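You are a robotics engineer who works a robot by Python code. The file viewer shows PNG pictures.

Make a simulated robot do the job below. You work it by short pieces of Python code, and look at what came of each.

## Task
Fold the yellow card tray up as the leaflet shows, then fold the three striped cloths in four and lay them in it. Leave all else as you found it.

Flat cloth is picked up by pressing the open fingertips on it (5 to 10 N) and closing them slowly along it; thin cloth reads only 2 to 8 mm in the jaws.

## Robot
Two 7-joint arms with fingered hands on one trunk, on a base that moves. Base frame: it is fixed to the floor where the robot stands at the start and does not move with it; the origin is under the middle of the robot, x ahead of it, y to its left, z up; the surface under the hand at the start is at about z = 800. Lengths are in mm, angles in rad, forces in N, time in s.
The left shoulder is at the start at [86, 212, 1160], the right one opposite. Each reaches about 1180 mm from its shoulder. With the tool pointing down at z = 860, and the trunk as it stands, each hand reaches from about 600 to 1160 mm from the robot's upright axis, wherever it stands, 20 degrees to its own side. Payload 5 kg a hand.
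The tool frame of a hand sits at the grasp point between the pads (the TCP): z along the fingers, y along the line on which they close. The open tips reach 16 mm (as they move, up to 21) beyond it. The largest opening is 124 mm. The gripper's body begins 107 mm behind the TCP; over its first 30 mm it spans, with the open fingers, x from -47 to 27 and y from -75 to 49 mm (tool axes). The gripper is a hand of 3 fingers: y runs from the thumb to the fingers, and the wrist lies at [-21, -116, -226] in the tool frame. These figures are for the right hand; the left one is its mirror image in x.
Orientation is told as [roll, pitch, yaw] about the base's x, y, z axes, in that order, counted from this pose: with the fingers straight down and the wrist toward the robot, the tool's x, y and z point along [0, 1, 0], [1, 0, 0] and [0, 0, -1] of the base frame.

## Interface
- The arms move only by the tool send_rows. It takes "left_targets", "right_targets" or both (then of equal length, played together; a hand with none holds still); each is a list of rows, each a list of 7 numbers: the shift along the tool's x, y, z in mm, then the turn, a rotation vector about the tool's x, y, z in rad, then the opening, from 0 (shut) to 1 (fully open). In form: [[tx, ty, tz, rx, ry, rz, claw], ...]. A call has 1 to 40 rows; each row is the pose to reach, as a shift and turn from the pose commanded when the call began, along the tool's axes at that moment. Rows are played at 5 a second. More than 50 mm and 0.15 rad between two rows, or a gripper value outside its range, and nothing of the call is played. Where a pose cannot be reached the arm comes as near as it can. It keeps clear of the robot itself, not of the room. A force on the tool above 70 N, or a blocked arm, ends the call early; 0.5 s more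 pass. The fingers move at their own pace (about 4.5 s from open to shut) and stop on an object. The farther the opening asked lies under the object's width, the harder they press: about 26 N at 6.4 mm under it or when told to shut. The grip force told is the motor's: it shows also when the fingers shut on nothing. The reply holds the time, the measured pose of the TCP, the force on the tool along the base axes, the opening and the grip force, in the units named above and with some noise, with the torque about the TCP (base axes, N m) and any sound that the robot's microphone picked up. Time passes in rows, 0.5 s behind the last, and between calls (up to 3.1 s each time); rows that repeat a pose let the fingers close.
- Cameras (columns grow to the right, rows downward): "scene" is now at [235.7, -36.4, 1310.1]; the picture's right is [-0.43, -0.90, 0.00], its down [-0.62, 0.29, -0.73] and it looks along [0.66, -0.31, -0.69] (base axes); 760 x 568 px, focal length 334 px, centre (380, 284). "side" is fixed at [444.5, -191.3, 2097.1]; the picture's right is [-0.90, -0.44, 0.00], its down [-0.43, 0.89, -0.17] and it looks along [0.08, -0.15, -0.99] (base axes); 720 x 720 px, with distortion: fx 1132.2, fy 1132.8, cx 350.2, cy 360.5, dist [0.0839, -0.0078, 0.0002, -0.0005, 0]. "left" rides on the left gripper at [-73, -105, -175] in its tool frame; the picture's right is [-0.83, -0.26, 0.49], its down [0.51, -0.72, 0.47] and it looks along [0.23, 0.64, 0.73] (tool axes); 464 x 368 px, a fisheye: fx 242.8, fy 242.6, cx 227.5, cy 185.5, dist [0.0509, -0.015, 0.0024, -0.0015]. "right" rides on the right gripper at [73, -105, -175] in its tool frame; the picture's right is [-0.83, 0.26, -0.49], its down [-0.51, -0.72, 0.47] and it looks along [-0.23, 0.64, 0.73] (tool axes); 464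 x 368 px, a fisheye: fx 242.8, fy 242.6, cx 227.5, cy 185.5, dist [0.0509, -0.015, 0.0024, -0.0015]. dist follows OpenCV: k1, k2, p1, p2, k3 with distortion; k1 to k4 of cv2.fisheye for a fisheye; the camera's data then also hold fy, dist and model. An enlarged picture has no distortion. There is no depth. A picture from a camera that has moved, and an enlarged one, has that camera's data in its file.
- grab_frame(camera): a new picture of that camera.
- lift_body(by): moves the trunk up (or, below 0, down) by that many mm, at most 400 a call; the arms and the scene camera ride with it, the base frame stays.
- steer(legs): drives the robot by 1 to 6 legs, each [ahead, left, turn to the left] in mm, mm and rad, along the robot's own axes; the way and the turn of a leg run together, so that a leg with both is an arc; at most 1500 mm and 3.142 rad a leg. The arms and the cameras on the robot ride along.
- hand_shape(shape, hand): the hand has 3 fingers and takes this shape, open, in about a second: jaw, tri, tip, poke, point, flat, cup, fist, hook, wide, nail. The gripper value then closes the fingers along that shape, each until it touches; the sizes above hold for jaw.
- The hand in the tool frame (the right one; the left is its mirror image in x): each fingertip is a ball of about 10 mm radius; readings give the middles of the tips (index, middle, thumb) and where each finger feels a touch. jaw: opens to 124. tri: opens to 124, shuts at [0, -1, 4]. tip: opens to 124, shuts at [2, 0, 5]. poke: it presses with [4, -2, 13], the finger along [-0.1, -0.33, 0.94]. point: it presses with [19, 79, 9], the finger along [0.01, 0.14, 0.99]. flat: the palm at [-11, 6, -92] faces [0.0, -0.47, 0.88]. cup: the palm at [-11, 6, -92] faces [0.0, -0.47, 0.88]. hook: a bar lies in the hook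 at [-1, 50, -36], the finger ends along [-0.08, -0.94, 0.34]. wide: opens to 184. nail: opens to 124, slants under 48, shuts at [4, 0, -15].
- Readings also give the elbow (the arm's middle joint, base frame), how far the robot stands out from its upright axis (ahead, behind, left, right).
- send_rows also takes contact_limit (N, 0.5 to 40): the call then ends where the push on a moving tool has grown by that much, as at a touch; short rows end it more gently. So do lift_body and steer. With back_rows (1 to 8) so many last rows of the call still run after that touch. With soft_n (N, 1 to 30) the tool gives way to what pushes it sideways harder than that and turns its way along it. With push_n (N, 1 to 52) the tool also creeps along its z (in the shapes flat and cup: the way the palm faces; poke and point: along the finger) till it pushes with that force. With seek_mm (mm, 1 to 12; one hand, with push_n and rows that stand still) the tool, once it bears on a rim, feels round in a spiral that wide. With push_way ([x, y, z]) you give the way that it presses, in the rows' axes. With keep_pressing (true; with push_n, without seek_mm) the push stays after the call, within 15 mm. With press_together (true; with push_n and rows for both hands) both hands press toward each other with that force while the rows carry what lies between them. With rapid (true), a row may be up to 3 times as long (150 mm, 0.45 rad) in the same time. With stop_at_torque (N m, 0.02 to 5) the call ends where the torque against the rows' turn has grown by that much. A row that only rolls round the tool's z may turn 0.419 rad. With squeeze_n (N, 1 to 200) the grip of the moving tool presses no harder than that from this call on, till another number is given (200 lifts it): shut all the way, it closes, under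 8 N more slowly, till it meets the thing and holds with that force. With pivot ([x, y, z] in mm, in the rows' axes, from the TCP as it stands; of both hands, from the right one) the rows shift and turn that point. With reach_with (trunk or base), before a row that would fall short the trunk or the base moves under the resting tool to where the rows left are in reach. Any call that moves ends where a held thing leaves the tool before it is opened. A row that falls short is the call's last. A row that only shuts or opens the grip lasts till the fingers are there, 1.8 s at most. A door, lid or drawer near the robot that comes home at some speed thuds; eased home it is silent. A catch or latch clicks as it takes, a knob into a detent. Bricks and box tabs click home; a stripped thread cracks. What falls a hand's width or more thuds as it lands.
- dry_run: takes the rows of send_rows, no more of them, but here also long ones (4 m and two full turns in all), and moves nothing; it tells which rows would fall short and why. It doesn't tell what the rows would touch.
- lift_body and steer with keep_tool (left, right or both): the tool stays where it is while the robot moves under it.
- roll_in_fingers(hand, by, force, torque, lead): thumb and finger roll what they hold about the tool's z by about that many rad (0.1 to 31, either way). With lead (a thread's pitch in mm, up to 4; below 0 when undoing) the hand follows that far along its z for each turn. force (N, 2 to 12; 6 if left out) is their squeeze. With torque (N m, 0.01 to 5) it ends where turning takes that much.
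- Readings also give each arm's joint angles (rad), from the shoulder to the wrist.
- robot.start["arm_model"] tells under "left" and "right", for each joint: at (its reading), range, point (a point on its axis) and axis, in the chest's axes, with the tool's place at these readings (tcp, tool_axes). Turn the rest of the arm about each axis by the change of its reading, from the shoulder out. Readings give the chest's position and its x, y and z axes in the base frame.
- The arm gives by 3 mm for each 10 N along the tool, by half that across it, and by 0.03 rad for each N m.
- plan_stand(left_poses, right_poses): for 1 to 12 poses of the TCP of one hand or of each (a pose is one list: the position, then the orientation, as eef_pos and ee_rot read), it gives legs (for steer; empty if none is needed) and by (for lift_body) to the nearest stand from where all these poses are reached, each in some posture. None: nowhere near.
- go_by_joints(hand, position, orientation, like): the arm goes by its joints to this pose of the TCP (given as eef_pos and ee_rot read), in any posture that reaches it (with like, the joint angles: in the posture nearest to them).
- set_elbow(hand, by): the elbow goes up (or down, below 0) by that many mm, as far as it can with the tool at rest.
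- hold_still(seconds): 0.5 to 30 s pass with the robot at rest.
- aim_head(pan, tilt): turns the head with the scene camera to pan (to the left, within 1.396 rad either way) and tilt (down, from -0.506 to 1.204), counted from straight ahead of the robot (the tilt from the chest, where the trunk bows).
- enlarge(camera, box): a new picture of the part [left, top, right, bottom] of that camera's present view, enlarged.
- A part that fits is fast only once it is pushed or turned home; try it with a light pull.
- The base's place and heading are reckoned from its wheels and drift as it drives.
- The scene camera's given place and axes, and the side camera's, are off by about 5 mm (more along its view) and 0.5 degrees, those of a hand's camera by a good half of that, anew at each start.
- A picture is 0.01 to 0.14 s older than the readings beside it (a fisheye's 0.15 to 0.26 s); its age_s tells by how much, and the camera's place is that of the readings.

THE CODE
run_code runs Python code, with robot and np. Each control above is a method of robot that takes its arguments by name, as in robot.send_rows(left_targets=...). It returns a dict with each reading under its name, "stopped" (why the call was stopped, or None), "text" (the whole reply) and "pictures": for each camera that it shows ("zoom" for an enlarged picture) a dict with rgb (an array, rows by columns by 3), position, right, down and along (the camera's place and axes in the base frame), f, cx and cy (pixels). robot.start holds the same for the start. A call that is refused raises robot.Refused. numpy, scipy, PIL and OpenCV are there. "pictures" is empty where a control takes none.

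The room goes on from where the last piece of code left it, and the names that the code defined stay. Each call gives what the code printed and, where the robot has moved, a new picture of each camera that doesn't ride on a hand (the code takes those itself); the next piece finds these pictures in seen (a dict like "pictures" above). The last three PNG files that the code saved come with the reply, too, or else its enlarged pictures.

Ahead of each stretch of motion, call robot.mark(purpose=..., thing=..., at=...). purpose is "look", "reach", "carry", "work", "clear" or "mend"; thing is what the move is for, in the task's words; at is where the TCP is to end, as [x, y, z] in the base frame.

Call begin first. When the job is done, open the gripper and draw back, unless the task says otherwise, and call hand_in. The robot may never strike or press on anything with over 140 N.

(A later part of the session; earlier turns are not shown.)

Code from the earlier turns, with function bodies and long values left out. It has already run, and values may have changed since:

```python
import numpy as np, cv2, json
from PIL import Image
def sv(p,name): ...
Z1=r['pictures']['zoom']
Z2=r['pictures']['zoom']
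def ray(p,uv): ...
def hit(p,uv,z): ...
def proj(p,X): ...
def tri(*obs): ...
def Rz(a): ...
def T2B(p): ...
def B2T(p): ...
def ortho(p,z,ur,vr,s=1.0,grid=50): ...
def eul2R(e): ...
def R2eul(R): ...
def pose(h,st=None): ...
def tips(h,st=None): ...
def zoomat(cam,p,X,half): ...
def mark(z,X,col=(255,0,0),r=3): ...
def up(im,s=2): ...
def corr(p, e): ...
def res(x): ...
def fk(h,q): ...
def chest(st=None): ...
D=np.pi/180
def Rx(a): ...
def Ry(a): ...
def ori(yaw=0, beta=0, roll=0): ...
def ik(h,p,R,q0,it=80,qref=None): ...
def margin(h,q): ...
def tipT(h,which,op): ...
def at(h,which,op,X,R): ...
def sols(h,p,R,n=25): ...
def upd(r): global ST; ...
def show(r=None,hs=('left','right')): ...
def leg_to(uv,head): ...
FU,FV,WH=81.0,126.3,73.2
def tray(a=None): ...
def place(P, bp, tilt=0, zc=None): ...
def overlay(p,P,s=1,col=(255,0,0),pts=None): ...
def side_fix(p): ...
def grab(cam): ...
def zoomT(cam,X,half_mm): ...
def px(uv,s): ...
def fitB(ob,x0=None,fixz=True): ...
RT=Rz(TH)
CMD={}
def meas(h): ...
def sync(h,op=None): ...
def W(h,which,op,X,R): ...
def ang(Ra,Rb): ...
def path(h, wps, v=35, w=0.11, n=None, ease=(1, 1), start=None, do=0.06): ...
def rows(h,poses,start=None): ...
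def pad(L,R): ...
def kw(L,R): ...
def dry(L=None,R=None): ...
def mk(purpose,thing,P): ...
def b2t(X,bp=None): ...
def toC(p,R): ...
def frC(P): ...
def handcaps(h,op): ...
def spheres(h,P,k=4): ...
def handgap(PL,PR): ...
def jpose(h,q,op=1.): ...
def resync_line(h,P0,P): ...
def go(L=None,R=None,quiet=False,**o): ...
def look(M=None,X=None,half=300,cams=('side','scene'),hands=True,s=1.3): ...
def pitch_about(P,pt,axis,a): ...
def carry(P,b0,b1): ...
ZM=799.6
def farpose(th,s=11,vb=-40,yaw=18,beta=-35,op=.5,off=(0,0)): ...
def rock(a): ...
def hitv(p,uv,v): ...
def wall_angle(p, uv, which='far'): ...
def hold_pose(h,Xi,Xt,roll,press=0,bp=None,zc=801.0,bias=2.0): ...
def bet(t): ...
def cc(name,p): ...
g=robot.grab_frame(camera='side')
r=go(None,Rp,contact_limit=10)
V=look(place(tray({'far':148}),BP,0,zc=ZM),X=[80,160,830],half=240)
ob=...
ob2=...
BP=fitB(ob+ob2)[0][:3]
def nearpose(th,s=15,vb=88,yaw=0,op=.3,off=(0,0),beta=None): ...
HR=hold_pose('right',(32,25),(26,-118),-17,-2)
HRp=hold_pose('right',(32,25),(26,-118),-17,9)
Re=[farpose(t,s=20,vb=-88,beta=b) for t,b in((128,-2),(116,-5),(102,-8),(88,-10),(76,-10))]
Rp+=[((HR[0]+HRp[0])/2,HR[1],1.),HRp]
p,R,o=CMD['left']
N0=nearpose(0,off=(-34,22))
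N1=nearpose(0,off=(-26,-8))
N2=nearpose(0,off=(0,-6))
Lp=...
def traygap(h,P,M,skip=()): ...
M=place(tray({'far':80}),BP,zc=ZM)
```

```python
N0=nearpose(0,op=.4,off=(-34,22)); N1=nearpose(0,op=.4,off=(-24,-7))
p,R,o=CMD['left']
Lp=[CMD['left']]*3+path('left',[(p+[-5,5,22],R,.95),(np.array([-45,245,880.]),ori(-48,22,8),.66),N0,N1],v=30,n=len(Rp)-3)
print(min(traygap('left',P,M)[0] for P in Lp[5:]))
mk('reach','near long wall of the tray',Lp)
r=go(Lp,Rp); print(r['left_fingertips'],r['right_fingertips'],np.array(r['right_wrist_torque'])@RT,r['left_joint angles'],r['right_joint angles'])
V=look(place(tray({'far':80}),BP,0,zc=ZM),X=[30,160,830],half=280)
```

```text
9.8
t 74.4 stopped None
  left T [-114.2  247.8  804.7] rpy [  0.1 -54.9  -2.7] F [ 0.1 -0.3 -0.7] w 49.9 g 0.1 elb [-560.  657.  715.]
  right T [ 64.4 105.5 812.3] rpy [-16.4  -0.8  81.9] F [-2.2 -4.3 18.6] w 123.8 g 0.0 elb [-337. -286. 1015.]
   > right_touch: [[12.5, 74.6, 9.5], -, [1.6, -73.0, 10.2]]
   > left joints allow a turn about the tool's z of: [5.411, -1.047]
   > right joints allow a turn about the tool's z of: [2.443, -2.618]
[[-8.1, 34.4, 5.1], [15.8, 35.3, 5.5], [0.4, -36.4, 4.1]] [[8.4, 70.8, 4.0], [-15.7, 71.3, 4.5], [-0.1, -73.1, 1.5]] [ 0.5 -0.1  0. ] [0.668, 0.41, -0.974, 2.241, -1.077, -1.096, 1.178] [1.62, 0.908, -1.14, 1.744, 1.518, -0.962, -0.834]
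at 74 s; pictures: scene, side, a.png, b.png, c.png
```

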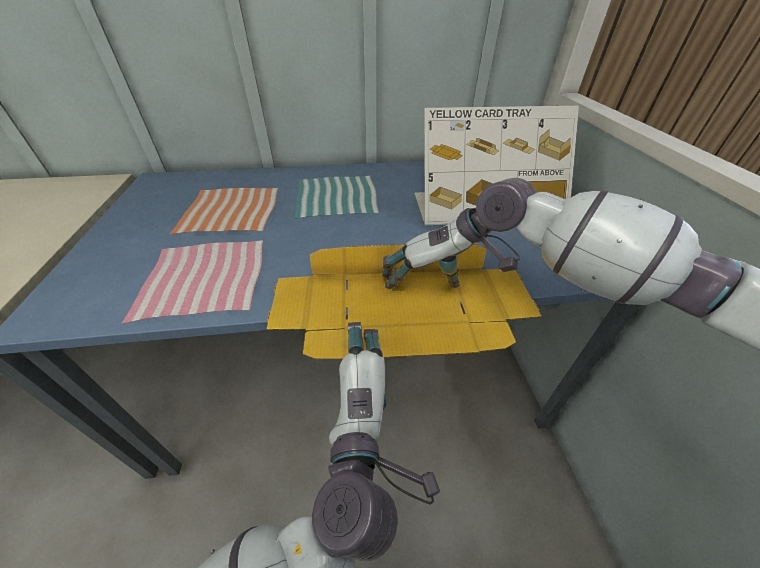

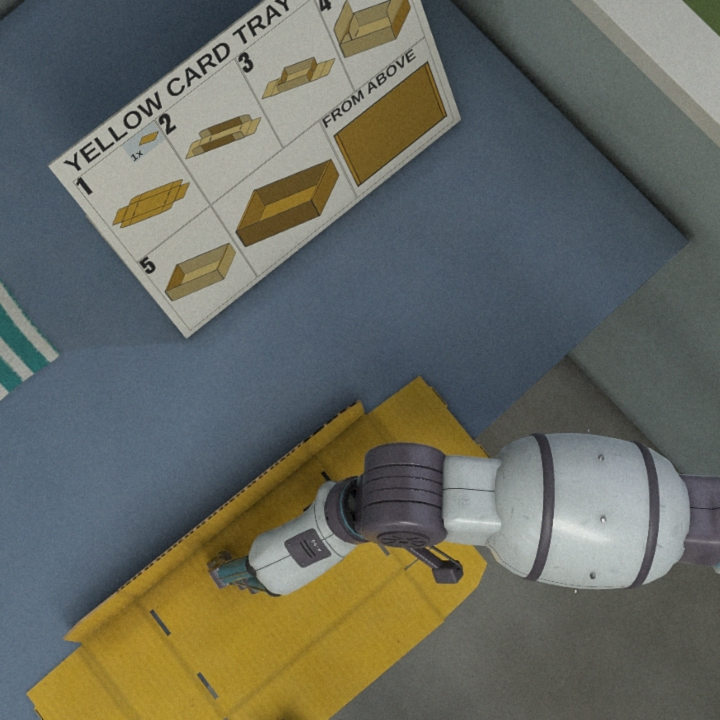

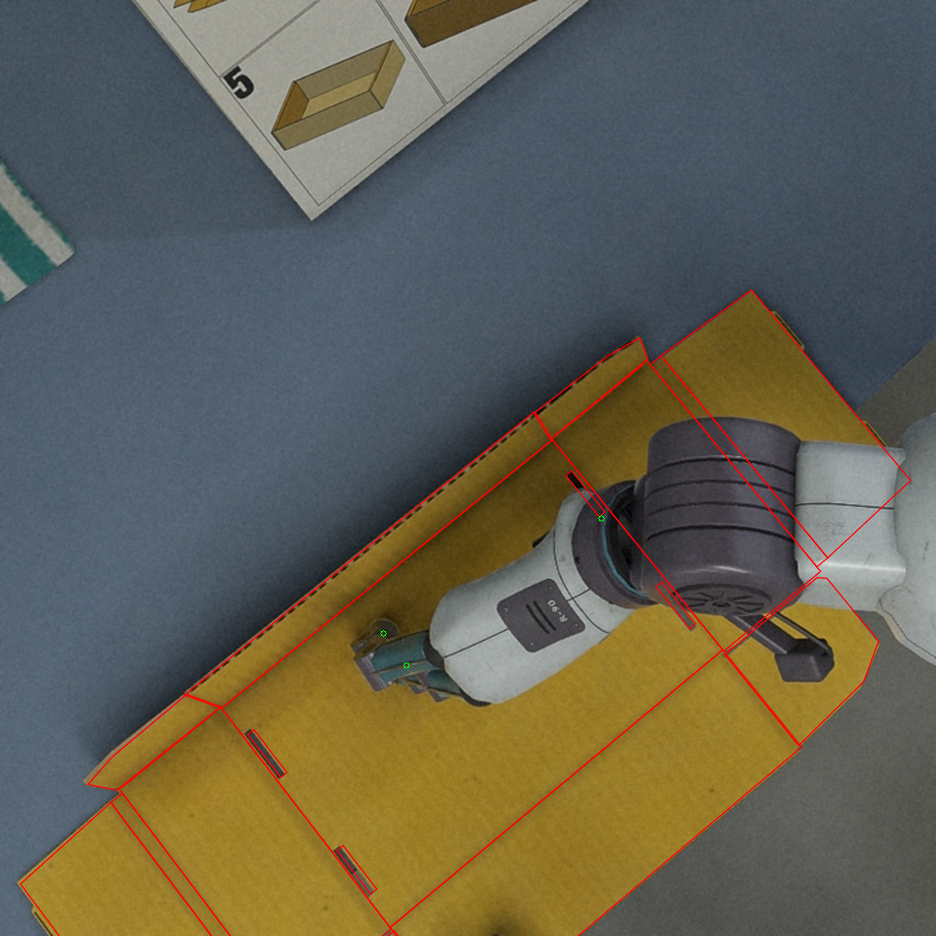

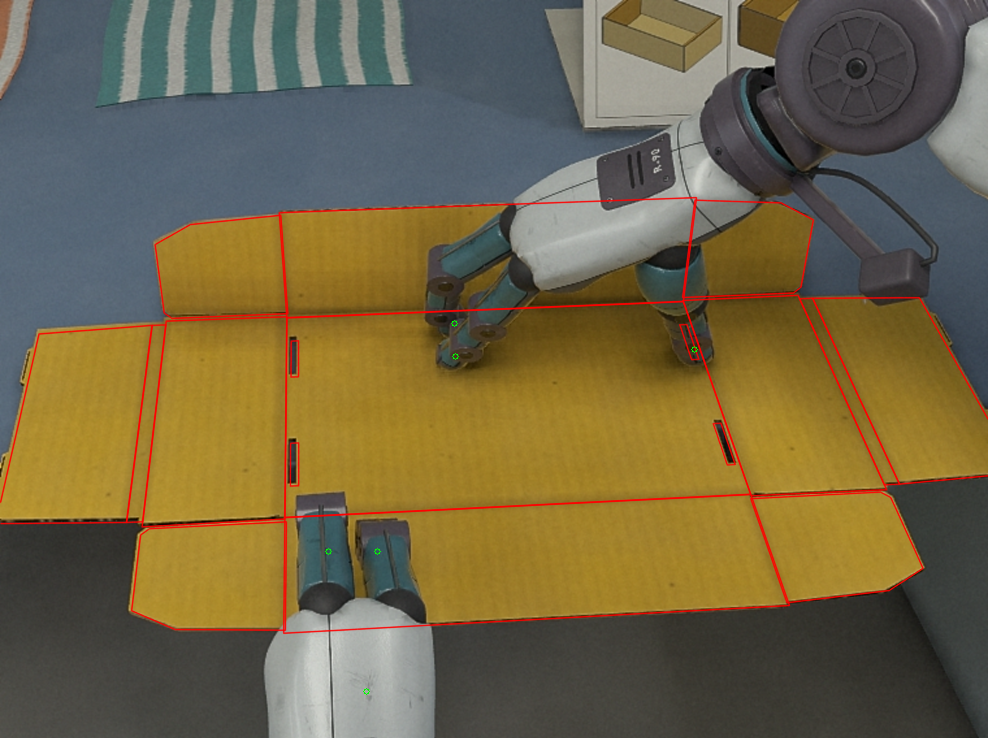

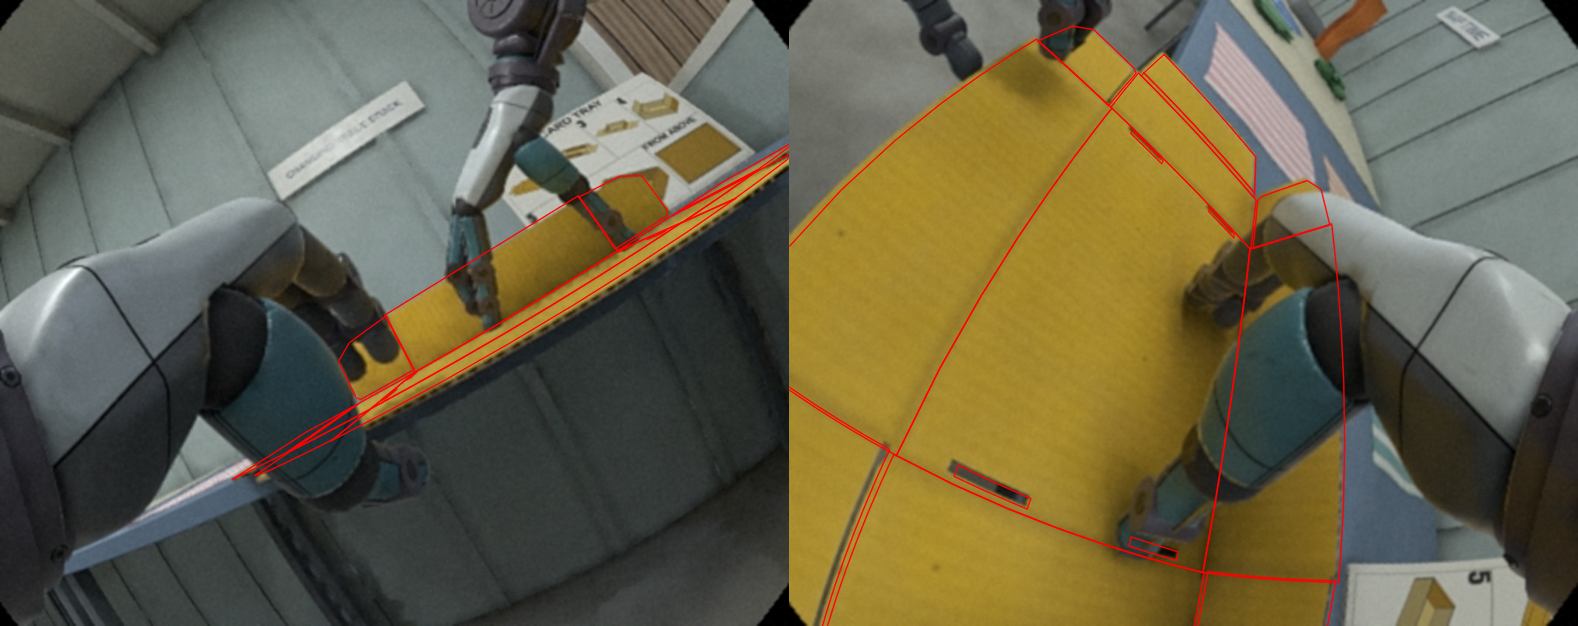

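```python
print(CMD['left'][0]-meas('left')[0]); sync('left')
Lp=[nearpose(0,op=.4,off=(-14,-7)),nearpose(0,op=.4,off=(-2,-4))]+[nearpose(t,op=.4,s=17) for t in (6,16,27,38,50,62,74,86,98,110,121,131,138,142)]
print(min(handgap(P,CMD['right'])[0] for P in Lp)); dry(Lp)
mk('work','near long wall of the tray',Lp)
r=go(Lp); print(r['left_fingertips'])
V=look(place(tray({'far':80,'near':135}),BP,0,zc=ZM),X=[30,160,830],half=280)
```

```text
[-0.2  1.1  2.9]
27.5
dry: every row is in reach
left fingertips at the last pose, as now bent (base frame): [[559.0, -83.0, 856.0], [570.0, -62.0, 857.0], [500.0, -45.0, 845.0]]
t 78.1 stopped None
  left T [ 29.  241.1 857.6] rpy [ 0.2 -9.8 -2.9] F [-4.   0.6  1.1] w 49.6 g 0.0 elb [-317.  571.  800.]
  right T [ 65.9 103.8 812. ] rpy [-16.7  -0.2  81.2] F [ 1.9 -6.  17.4] w 115.4 g 0.1 elb [-335. -288. 1020.]
   > left_touch: [-, -, [-0.8, -30.0, 11.3]]
   > right_touch: [[10.9, 73.2, 8.6], [-9.6, 75.4, 16.5], [4.3, -76.2, 10.8]]
   > left joints allow a turn about the tool's z of: [4.189, -1.222]
[[-8.1, 34.4, 5.1], [15.8, 35.3, 5.5], [-1.0, -35.4, 3.1]]
at 82 s; pictures: scene, side, a.png, b.png, c.png
```

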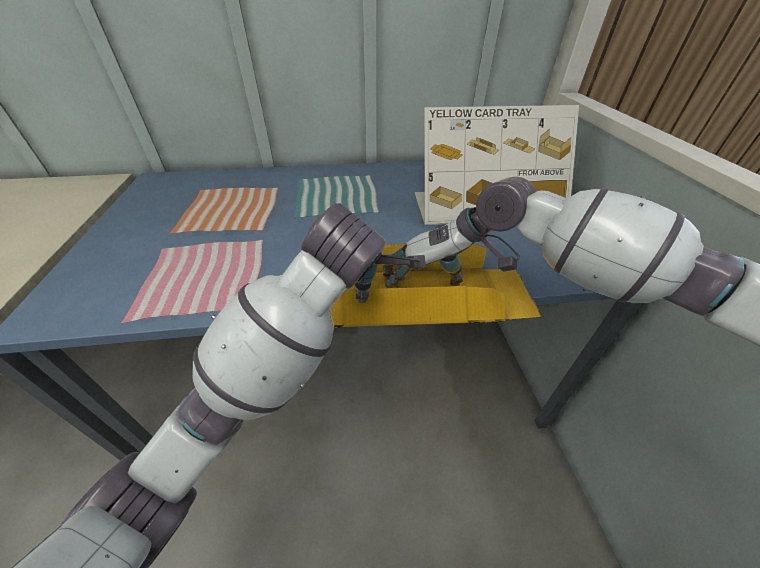

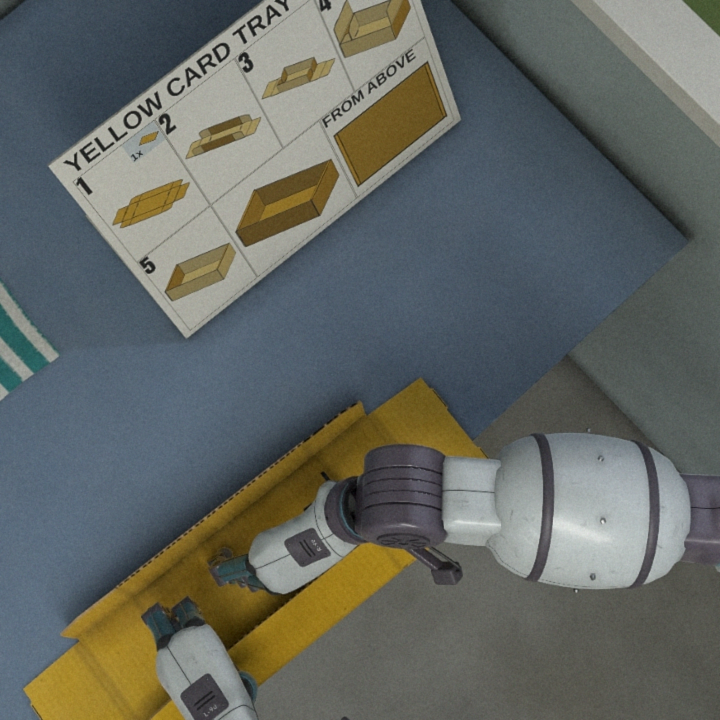

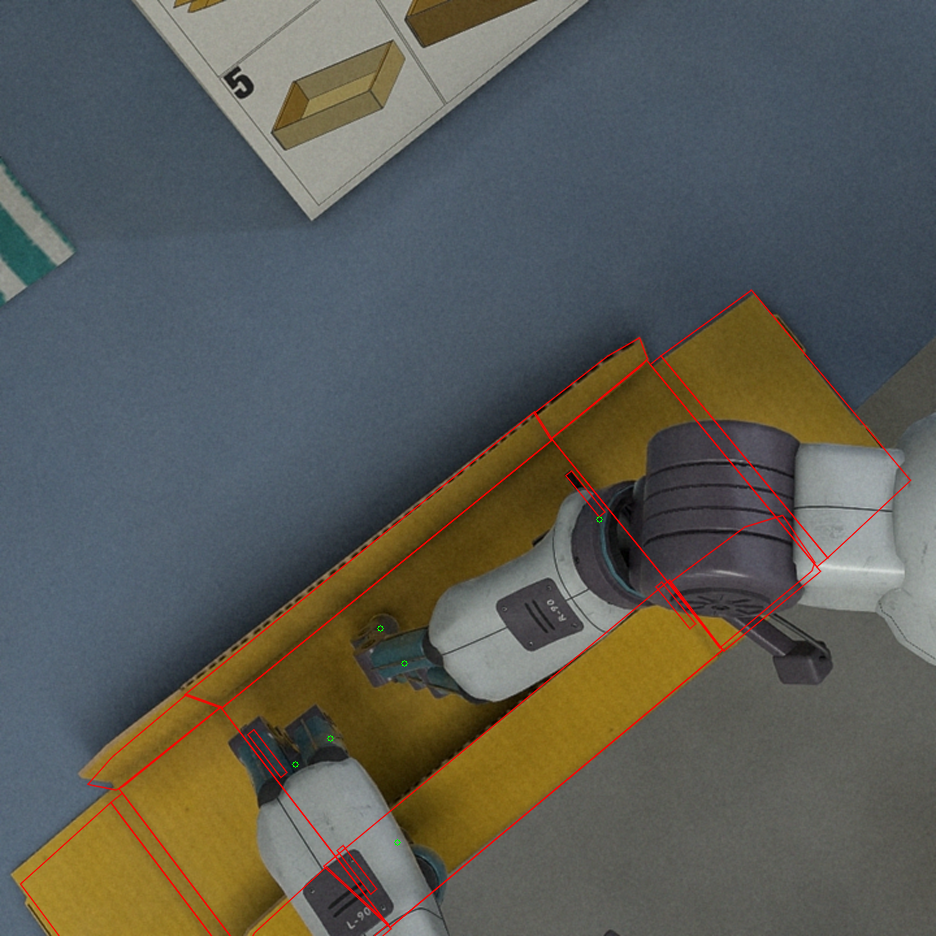

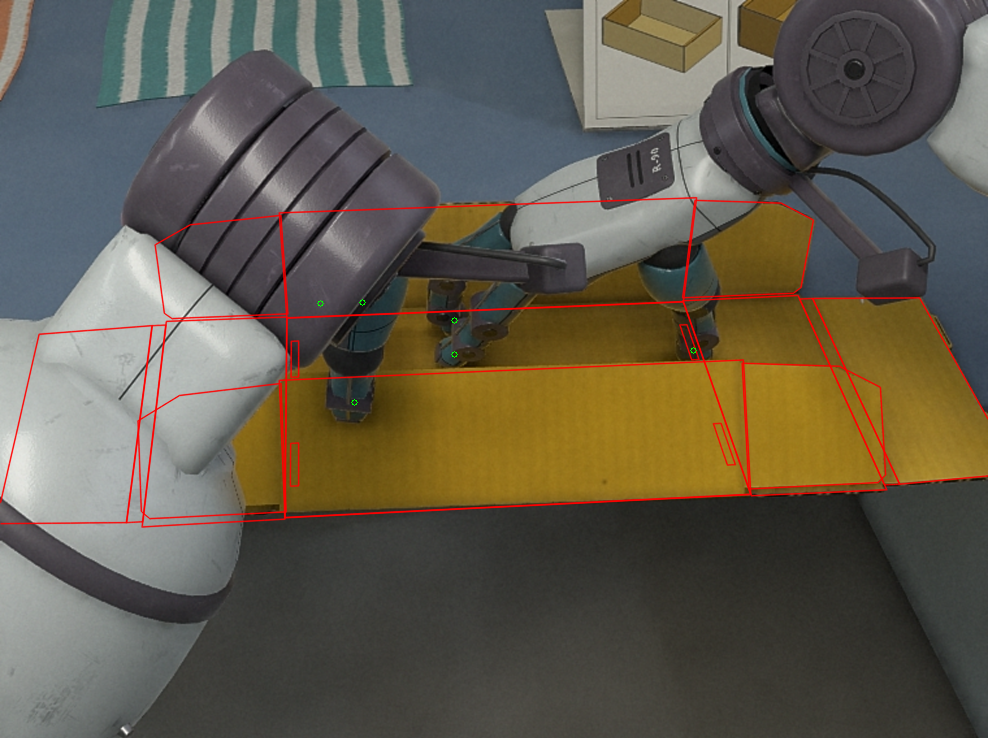

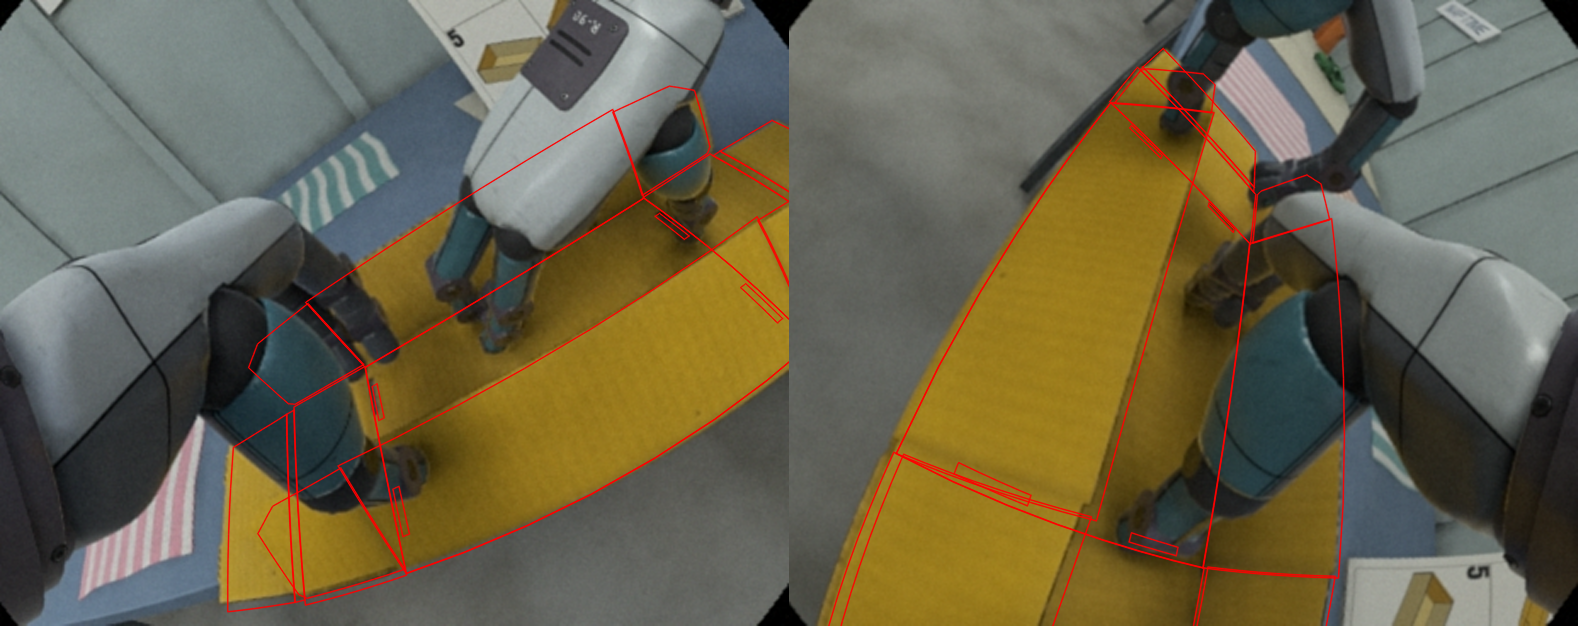

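```python
BP0=np.array([134.9,-4.7,-0.0345])
def orthoB(p,bp,z,ur,vr,s):
    us=np.arange(ur[1],ur[0],-1/s); vs=np.arange(vr[1],vr[0],-1/s); U,Vv=np.meshgrid(us,vs,indexing='ij')
    X=np.stack([U.ravel(),Vv.ravel(),np.full(U.size,z)],1)@Rz(bp[2]).T+[bp[0],bp[1],0]
    uv=proj(p,T2B(X)).astype(np.float32)
    return cv2.remap(p['rgb'],uv[:,0].reshape(U.shape),uv[:,1].reshape(U.shape),cv2.INTER_CUBIC),us,vs
from PIL import ImageDraw
out=[]
for Z,vr in((Z1,(105,295)),(Z2,(-295,-105))):
    im,us,vs=orthoB(side_fix(Z),BP0,802.8,(-90,90),vr,4); out.append(im)
    g=im[(np.abs(us)<20)].mean((0,2)); t=im[(np.abs(np.abs(us)-44)<8)].mean((0,2))
    sel=lambda a,b:(np.abs(vs)>=a)&(np.abs(vs)<=b)
    for a,b,pr in((116,136,g),(194,220,g),(274,288,g),(274,288,t),(115,128,t)): print([(round(abs(x),1),int(y)) for x,y in zip(vs[sel(a,b)][::4],pr[sel(a,b)][::4])])
Image.fromarray(np.hstack(out)).save('a.png')
```

```text
[(np.float64(136.0), 103), (np.float64(135.0), 102), (np.float64(134.0), 103), (np.float64(133.0), 100), (np.float64(132.0), 97), (np.float64(131.0), 95), (np.float64(130.0), 94), (np.float64(129.0), 93), (np.float64(128.0), 93), (np.float64(127.0), 93), (np.float64(126.0), 95), (np.float64(125.0), 96), (np.float64(124.0), 99), (np.float64(123.0), 102), (np.float64(122.0), 103), (np.float64(121.0), 103), (np.float64(120.0), 102), (np.float64(119.0), 101), (np.float64(118.0), 100), (np.float64(117.0), 100), (np.float64(116.0), 101)]
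[(np.float64(220.0), 102), (np.float64(219.0), 101), (np.float64(218.0), 100), (np.float64(217.0), 100), (np.float64(216.0), 100), (np.float64(215.0), 102), (np.float64(214.0), 102), (np.float64(213.0), 101), (np.float64(212.0), 98), (np.float64(211.0), 96), (np.float64(210.0), 94), (np.float64(209.0), 91), (np.float64(208.0), 93), (np.float64(207.0), 96), (np.float64(206.0), 97), (np.float64(205.0), 97), (np.float64(204.0), 96), (np.float64(203.0), 95), (np.float64(202.0), 95), (np.float64(201.0), 94), (np.float64(200.0), 95), (np.float64(199.0), 98), (np.float64(198.0), 100), (np.float64(197.0), 103), (np.float64(196.0), 107), (np.float64(195.0), 105), (np.float64(194.0), 105)]
[(np.float64(288.0), 95), (np.float64(287.0), 95), (np.float64(286.0), 95), (np.float64(285.0), 94), (np.float64(284.0), 94), (np.float64(283.0), 92), (np.float64(282.0), 89), (np.float64(281.0), 83), (np.float64(280.0), 80), (np.float64(279.0), 87), (np.float64(278.0), 105), (np.float64(277.0), 105), (np.float64(276.0), 106), (np.float64(275.0), 106), (np.float64(274.0), 105)]
[(np.float64(288.0), 93), (np.float64(287.0), 93), (np.float64(286.0), 91), (np.float64(285.0), 88), (np.float64(284.0), 82), (np.float64(283.0), 79), (np.float64(282.0), 90), (np.float64(281.0), 49), (np.float64(280.0), 94), (np.float64(279.0), 104), (np.float64(278.0), 104), (np.float64(277.0), 105), (np.float64(276.0), 106), (np.float64(275.0), 106), (np.float64(274.0), 106)]
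[(np.float64(128.0), 92), (np.float64(127.0), 90), (np.float64(126.0), 93), (np.float64(125.0), 96), (np.float64(124.0), 64), (np.float64(123.0), 57), (np.float64(122.0), 62), (np.float64(121.0), 63), (np.float64(120.0), 57), (np.float64(119.0), 110), (np.float64(118.0), 101), (np.float64(117.0), 101), (np.float64(116.0), 101), (np.float64(115.0), 102)]
[(np.float64(116.0), 98), (np.float64(117.0), 98), (np.float64(118.0), 97), (np.float64(119.0), 96), (np.float64(120.0), 97), (np.float64(121.0), 97), (np.float64(122.0), 97), (np.float64(123.0), 96), (np.float64(124.0), 95), (np.float64(125.0), 93), (np.float64(126.0), 89), (np.float64(127.0), 87), (np.float64(128.0), 88), (np.float64(129.0), 92), (np.float64(130.0), 93), (np.float64(131.0), 93), (np.float64(132.0), 94), (np.float64(133.0), 96), (np.float64(134.0), 97), (np.float64(135.0), 98), (np.float64(136.0), 99)]
[(np.float64(194.0), 96), (np.float64(195.0), 96), (np.float64(196.0), 95), (np.float64(197.0), 94), (np.float64(198.0), 92), (np.float64(199.0), 88), (np.float64(200.0), 86), (np.float64(201.0), 86), (np.float64(202.0), 88), (np.float64(203.0), 89), (np.float64(204.0), 91), (np.float64(205.0), 90), (np.float64(206.0), 88), (np.float64(207.0), 87), (np.float64(208.0), 87), (np.float64(209.0), 87), (np.float64(210.0), 89), (np.float64(211.0), 92), (np.float64(212.0), 95), (np.float64(213.0), 96), (np.float64(214.0), 98), (np.float64(215.0), 96), (np.float64(216.0), 95), (np.float64(217.0), 95), (np.float64(218.0), 95), (np.float64(219.0), 96), (np.float64(220.0), 97)]
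[(np.float64(274.0), 99), (np.float64(275.0), 98), (np.float64(276.0), 98), (np.float64(277.0), 98), (np.float64(278.0), 100), (np.float64(279.0), 67), (np.float64(280.0), 66), (np.float64(281.0), 70), (np.float64(282.0), 76), (np.float64(283.0), 79), (np.float64(284.0), 80), (np.float64(285.0), 82), (np.float64(286.0), 83), (np.float64(287.0), 84), (np.float64(288.0), 84)]
[(np.float64(274.0), 98), (np.float64(275.0), 97), (np.float64(276.0), 97), (np.float64(277.0), 97), (np.float64(278.0), 96), (np.float64(279.0), 97), (np.float64(280.0), 69), (np.float64(281.0), 69), (np.float64(282.0), 68), (np.float64(283.0), 66), (np.float64(284.0), 70), (np.float64(285.0), 75), (np.float64(286.0), 78), (np.float64(287.0), 80), (np.float64(288.0), 82)]
[(np.float64(115.0), 97), (np.float64(116.0), 97), (np.float64(117.0), 98), (np.float64(118.0), 96), (np.float64(119.0), 93), (np.float64(120.0), 51), (np.float64(121.0), 54), (np.float64(122.0), 55), (np.float64(123.0), 54), (np.float64(124.0), 87), (np.float64(125.0), 91), (np.float64(126.0), 89), (np.float64(127.0), 87), (np.float64(128.0), 87)]
at 82 s; pictures: a.png
```

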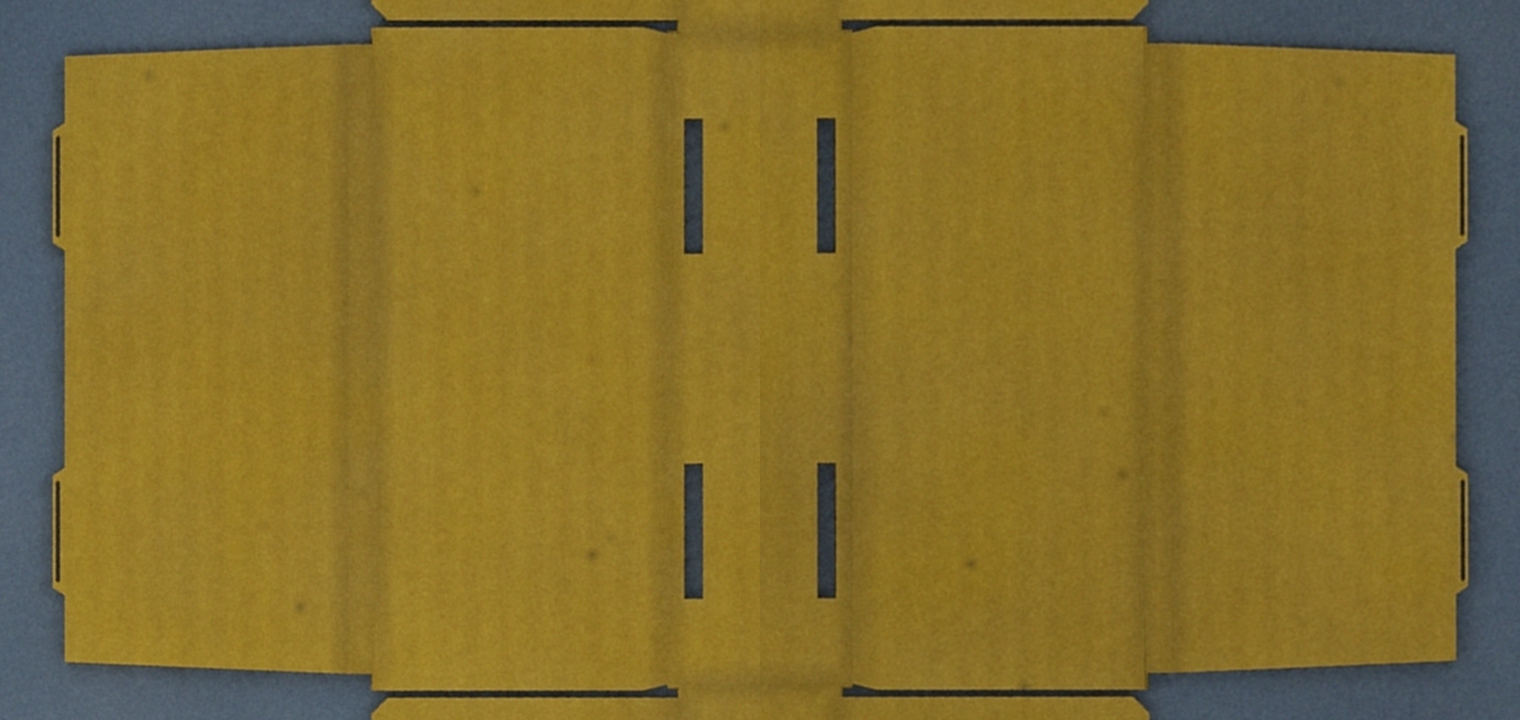

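```python
EV,OH,TW,IH=128.0,73.0,7.5,70.3
def tray(a=None):
    a=a or {}; g=lambda k:a.get(k,0)*D; P={}
    P['floor']=np.array([[FU,EV,0],[-FU,EV,0],[-FU,-EV,0],[FU,-EV,0]])
    for su,n in((1,'far'),(-1,'near')):
        t=g(n); w=np.array([su*np.cos(t),0,np.sin(t)]); nn=np.array([-su*np.sin(t),0,np.cos(t)]); o=np.array([su*FU,0,0]); V=np.array([0,1.,0])
        P[n]=np.array([o+V*125.5,o+V*125.5+w*WH,o-V*125.5+w*WH,o-V*125.5])
        for sv_,m in((1,'L'),(-1,'R')):
            e=g(n+m); d=sv_*V*np.cos(e)+nn*np.sin(e); oo=o+sv_*V*125.5
            P[n+m]=np.array([oo+w*x+d*y for x,y in((3,0),(3,72),(7,76.3),(55,76.3),(67.5,54),(71.5,0))])
    U=np.array([1.,0,0])
    for sv_,m in((1,'L'),(-1,'R')):
        dirn=lambda t:np.array([0,sv_*np.cos(t),np.sin(t)])
        t=g(m); o=np.array([0,sv_*EV,0]); o1=o+dirn(t)*OH
        P[m]=np.array([o+U*82,o1+U*82.5,o1-U*82.5,o-U*82])
        t+=g(m+'2')/2; o2=o1+dirn(t)*TW
        P[m+'top']=np.array([o1+U*79,o2+U*79,o2-U*79,o1-U*79])
        t+=g(m+'2')/2; o3=o2+dirn(t)*IH
        P[m+'in']=np.array([o2+U*79,o3+U*75.5,o3-U*75.5,o2-U*79])
        for su in(1,-1): P[m+'slot%d'%su]=np.array([[su*26,sv_*119.4,0],[su*60,sv_*119.4,0],[su*60,sv_*124,0],[su*26,sv_*124,0]])
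    return P
ob=[(V['side'],k,px(uv,1.3)) for k,uv in {'L inner far':(12,875),'R inner far':(753,292)}.items()]
BPn=fitB(ob)[0][:3]; print(BPn*[1,1,1/D])
p,R,o=CMD['left']
push=[(p+[1.2,0,-2.2],R,o),(p+[2.4,0,-4.4],R,o)]
Le=[nearpose(t,op=.4+.02*i,s=17,beta=10) for i,t in enumerate((133,120,105,90,77))]
BP=BPn
def earpre(h,vb=250,z=839):
    s=1 if h=='left' else -1
    return (b2t([0,s*vb,z]),ori(BP[2]/D,0,-60*s),1.)
EL=earpre('left'); ER=earpre('right')
p,R,o=Le[-1]
Lp=push+Le+path('left',[(p+[0,12,42],ori(-3,8,-6),.6),(b2t([-30,205,905]),ori(-4,3,-34),.85),(EL[0]+[0,3,22],ori(-4,0,-55),1.),EL],start=Le[-1],v=28,ease=(0,1))
p,R,o=CMD['right']
Rp=[CMD['right']]*5+path('right',[(p+[-4,0,40],R,1.),(p+[-15,-30,115],ori(68,0,-5),1.),(b2t([0,-190,925]),ori(25,0,32),1.),(ER[0]+[0,-3,22],ori(-1,0,55),1.),ER],v=32,w=.125)
Lp,Rp=pad(Lp,Rp); M=place(tray({'far':80,'near':80}),BP,zc=ZM)
print(len(Lp),min(handgap(a,b)[0] for a,b in zip(Lp,Rp)))
print([traygap('left',P,M) for P in Lp[7:]]); print([traygap('right',P,M) for P in Rp[7:]])
dry(Lp,Rp);
```

```text
[ 38.  154.3  -3.8]
25 27.5
[(5.8, 'thumb', 'near'), (17.8, 'thumb', 'near'), (19.4, 'thumb', 'near'), (17.9, 'thumb', 'near'), (18.2, 'thumb', 'nearL'), (18.9, 'thumb', 'nearL'), (27.2, 'thumb', 'nearL'), (32.3, 'thumb', 'nearL'), (36.5, 'thumb', 'nearL'), (37.8, 'index', 'farL'), (22.9, 'middle', 'Lin'), (11.0, 'middle', 'Lin'), (11.0, 'middle', 'Lin'), (11.0, 'middle', 'Lin'), (11.0, 'middle', 'Lin'), (11.0, 'middle', 'Lin'), (11.0, 'middle', 'Lin'), (11.0, 'middle', 'Lin')]
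[(32.1, 'middle', 'far'), (41.5, 'middle', 'far'), (47.5, 'middle', 'far'), (46.2, 'middle', 'far'), (44.9, 'middle', 'far'), (43.7, 'middle', 'far'), (42.5, 'middle', 'far'), (41.1, 'middle', 'far'), (39.7, 'middle', 'far'), (40.3, 'middle', 'farR'), (39.5, 'middle', 'farR'), (36.8, 'middle', 'farR'), (34.0, 'middle', 'farR'), (31.5, 'middle', 'farR'), (34.7, 'middle', 'farR'), (34.0, 'index', 'farR'), (22.5, 'middle', 'Rin'), (11.0, 'middle', 'Rin')]
dry: every row is in reach
left fingertips at the last pose, as now bent (base frame): [[644.0, 56.0, 844.0], [651.0, 66.0, 824.0], [584.0, 93.0, 838.0]]
right fingertips at the last pose, as now bent (base frame): [[459.0, -392.0, 842.0], [453.0, -402.0, 820.0], [328.0, -333.0, 838.0]]
at 84 s; pictures: scene, side
```

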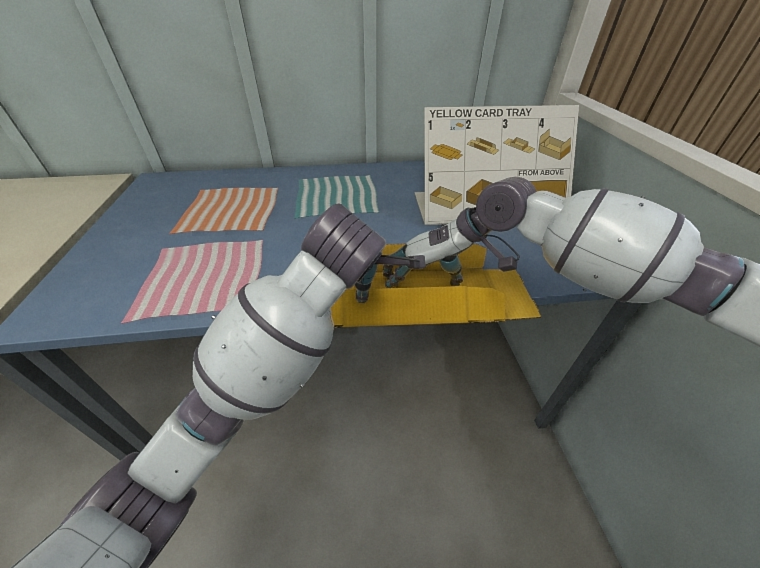

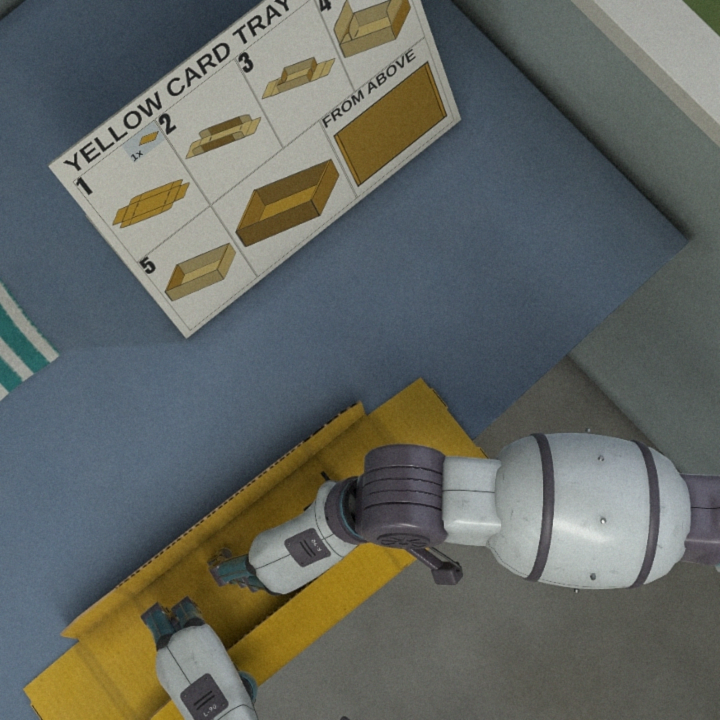

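```python
EL=earpre('left',234); ER=earpre('right',234)
p,R,o=Le[-1]
Lp=push+Le+path('left',[(p+[0,12,42],ori(-3,8,-6),.6),(b2t([-30,200,905]),ori(-4,3,-34),.85),(EL[0]+[0,3,22],ori(-4,0,-55),1.),EL],start=Le[-1],n=17,ease=(0,1))
p,R,o=CMD['right']
Rp=[CMD['right']]*5+path('right',[(p+[-4,0,40],R,1.),(p+[-15,-30,115],ori(68,0,-5),1.),(b2t([0,-185,925]),ori(25,0,32),1.),(ER[0]+[0,-3,22],ori(-1,0,55),1.),ER],n=19,v=32,w=.125)
print(min(traygap('left',P,M)[0] for P in Lp[8:]),min(traygap('right',P,M)[0] for P in Rp[8:]))
mk('reach','ears of the tray',Lp)
r=go(Lp,Rp); print(r['left_joint angles'],r['right_joint angles'])
try:
    r=upd(robot.hand_shape(shape='wide',hand='both'))
except robot.Refused as e:
    print(e); upd(robot.hand_shape(shape='wide',hand='left')); r=upd(robot.hand_shape(shape='wide',hand='right'))
show(); print(r['left_fingertips'],r['right_fingertips'])
V=look(place(tray({'far':80,'near':80}),BP,0,zc=ZM),X=[30,155,830],half=300)
```

```text
11.0 11.0
Traceback (most recent call last):
  File "code39", line 9, in <module>
    r=go(Lp,Rp); print(r['left_joint angles'],r['right_joint angles'])
  File "code22", line 11, in go
    old=dict(CMD); r=upd(robot.send_rows(**kw(L,R),**o))
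                         ~~~~~~~~~~~~~~~^^^^^^^^^^^^^^^
Refused: row 9 steps farther than a row can; nothing moved
at 85 s; pictures: scene, side
```

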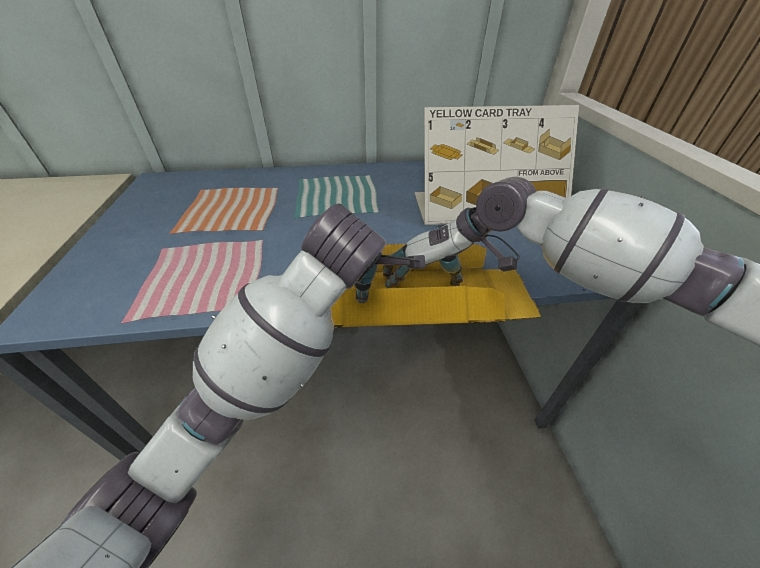

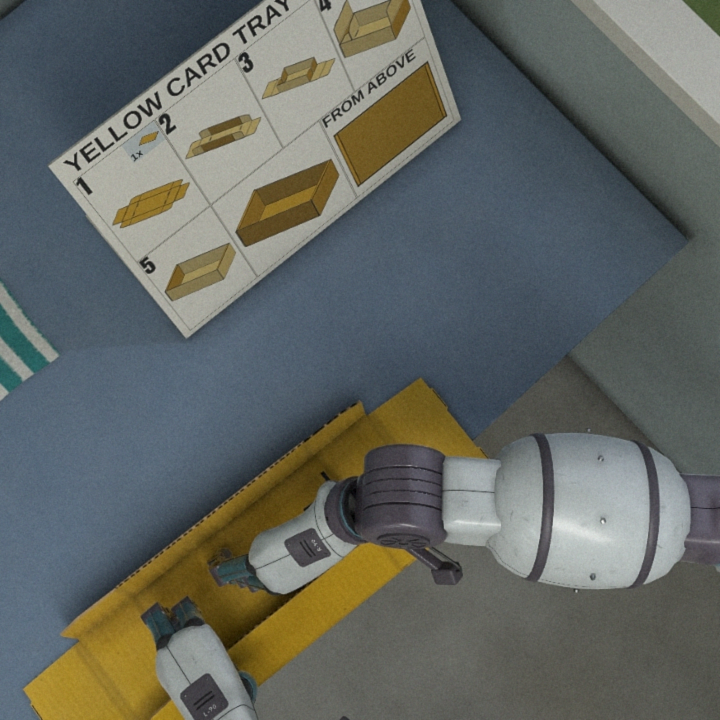

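```python
def steps(h,P,start=None):
    Q=[start or CMD[h]]+list(P)
    return max(np.linalg.norm(b[0]-a[0]) for a,b in zip(Q,Q[1:])),max(ang(a[1],b[1]) for a,b in zip(Q,Q[1:]))
_path=path
def path(h,wps,**k):
    P=_path(h,wps,**k)
    while True:
        a,b=steps(h,P,k.get('start'))
        if a<48 and b<0.143: return P
        k['n']=len(P)+1; P=_path(h,wps,**k)
p,R,o=CMD['right']
Rp=[CMD['right']]*5+path('right',[(p+[-4,0,40],R,1.),(p+[-15,-30,115],ori(68,0,-5),1.),(b2t([0,-185,925]),ori(25,0,32),1.),(ER[0]+[0,-3,22],ori(-1,0,55),1.),ER],n=19,v=32,w=.125)
print(len(Lp),len(Rp),steps('left',Lp),steps('right',Rp))
mk('reach','ears of the tray',Lp)
r=go(Lp,Rp); print(r['left_joint angles'],r['right_joint angles'])
try:
    r=upd(robot.hand_shape(shape='wide',hand='both'))
except robot.Refused as e:
    print(e); upd(robot.hand_shape(shape='wide',hand='left')); r=upd(robot.hand_shape(shape='wide',hand='right'))
show(); print(r['left_fingertips'],r['right_fingertips'])
V=look(place(tray({'far':80,'near':80}),BP,0,zc=ZM),X=[30,155,830],half=300)
```

```text
24 25 (np.float64(19.95734976786773), np.float64(0.08137764557033847)) (np.float64(36.12467062283753), np.float64(0.14176981279172446))
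t 91.8 stopped None
  left T [ 53.2 386.8 839.2] rpy [-59.6  -0.1  -4. ] F [ 0.4 -0.4 -0.3] w 117.2 g 0.1 elb [-442.  609.  733.]
  right T [ 21.1 -79.4 836.4] rpy [59.8  0.9 -3.6] F [-0.6  0.4  0.1] w 121.2 g 0.1 elb [-517. -386. 1055.]
   > left joints allow a turn about the tool's z of: [3.316, -2.618]
   > right joints allow a turn about the tool's z of: [3.142, -2.793]
[0.892, 0.244, 0.01, 1.799, 1.089, -1.276, 0.48] [1.203, 1.319, -0.946, 1.693, 2.463, -0.459, -0.044]
no such shape or hand
t 94.3 stopped None
  left T [ 53.4 386.8 839. ] rpy [-59.6  -0.1  -4. ] F [ 0.3 -0.5 -0.4] w 183.6 g 0.0 elb [-442.  609.  733.]
  right T [ 21.2 -79.3 836.3] rpy [59.8  0.9 -3.6] F [-0.6  0.4  0.2] w 177.2 g 0.1 elb [-517. -386. 1055.]
[[-9.1, 101.3, -19.2], [15.4, 101.9, -18.3], [0.3, -103.5, -19.8]] [[8.2, 99.8, -17.8], [-16.1, 100.2, -16.2], [0.4, -101.8, -18.5]]
at 94 s; pictures: scene, side, a.png, b.png, c.png
```

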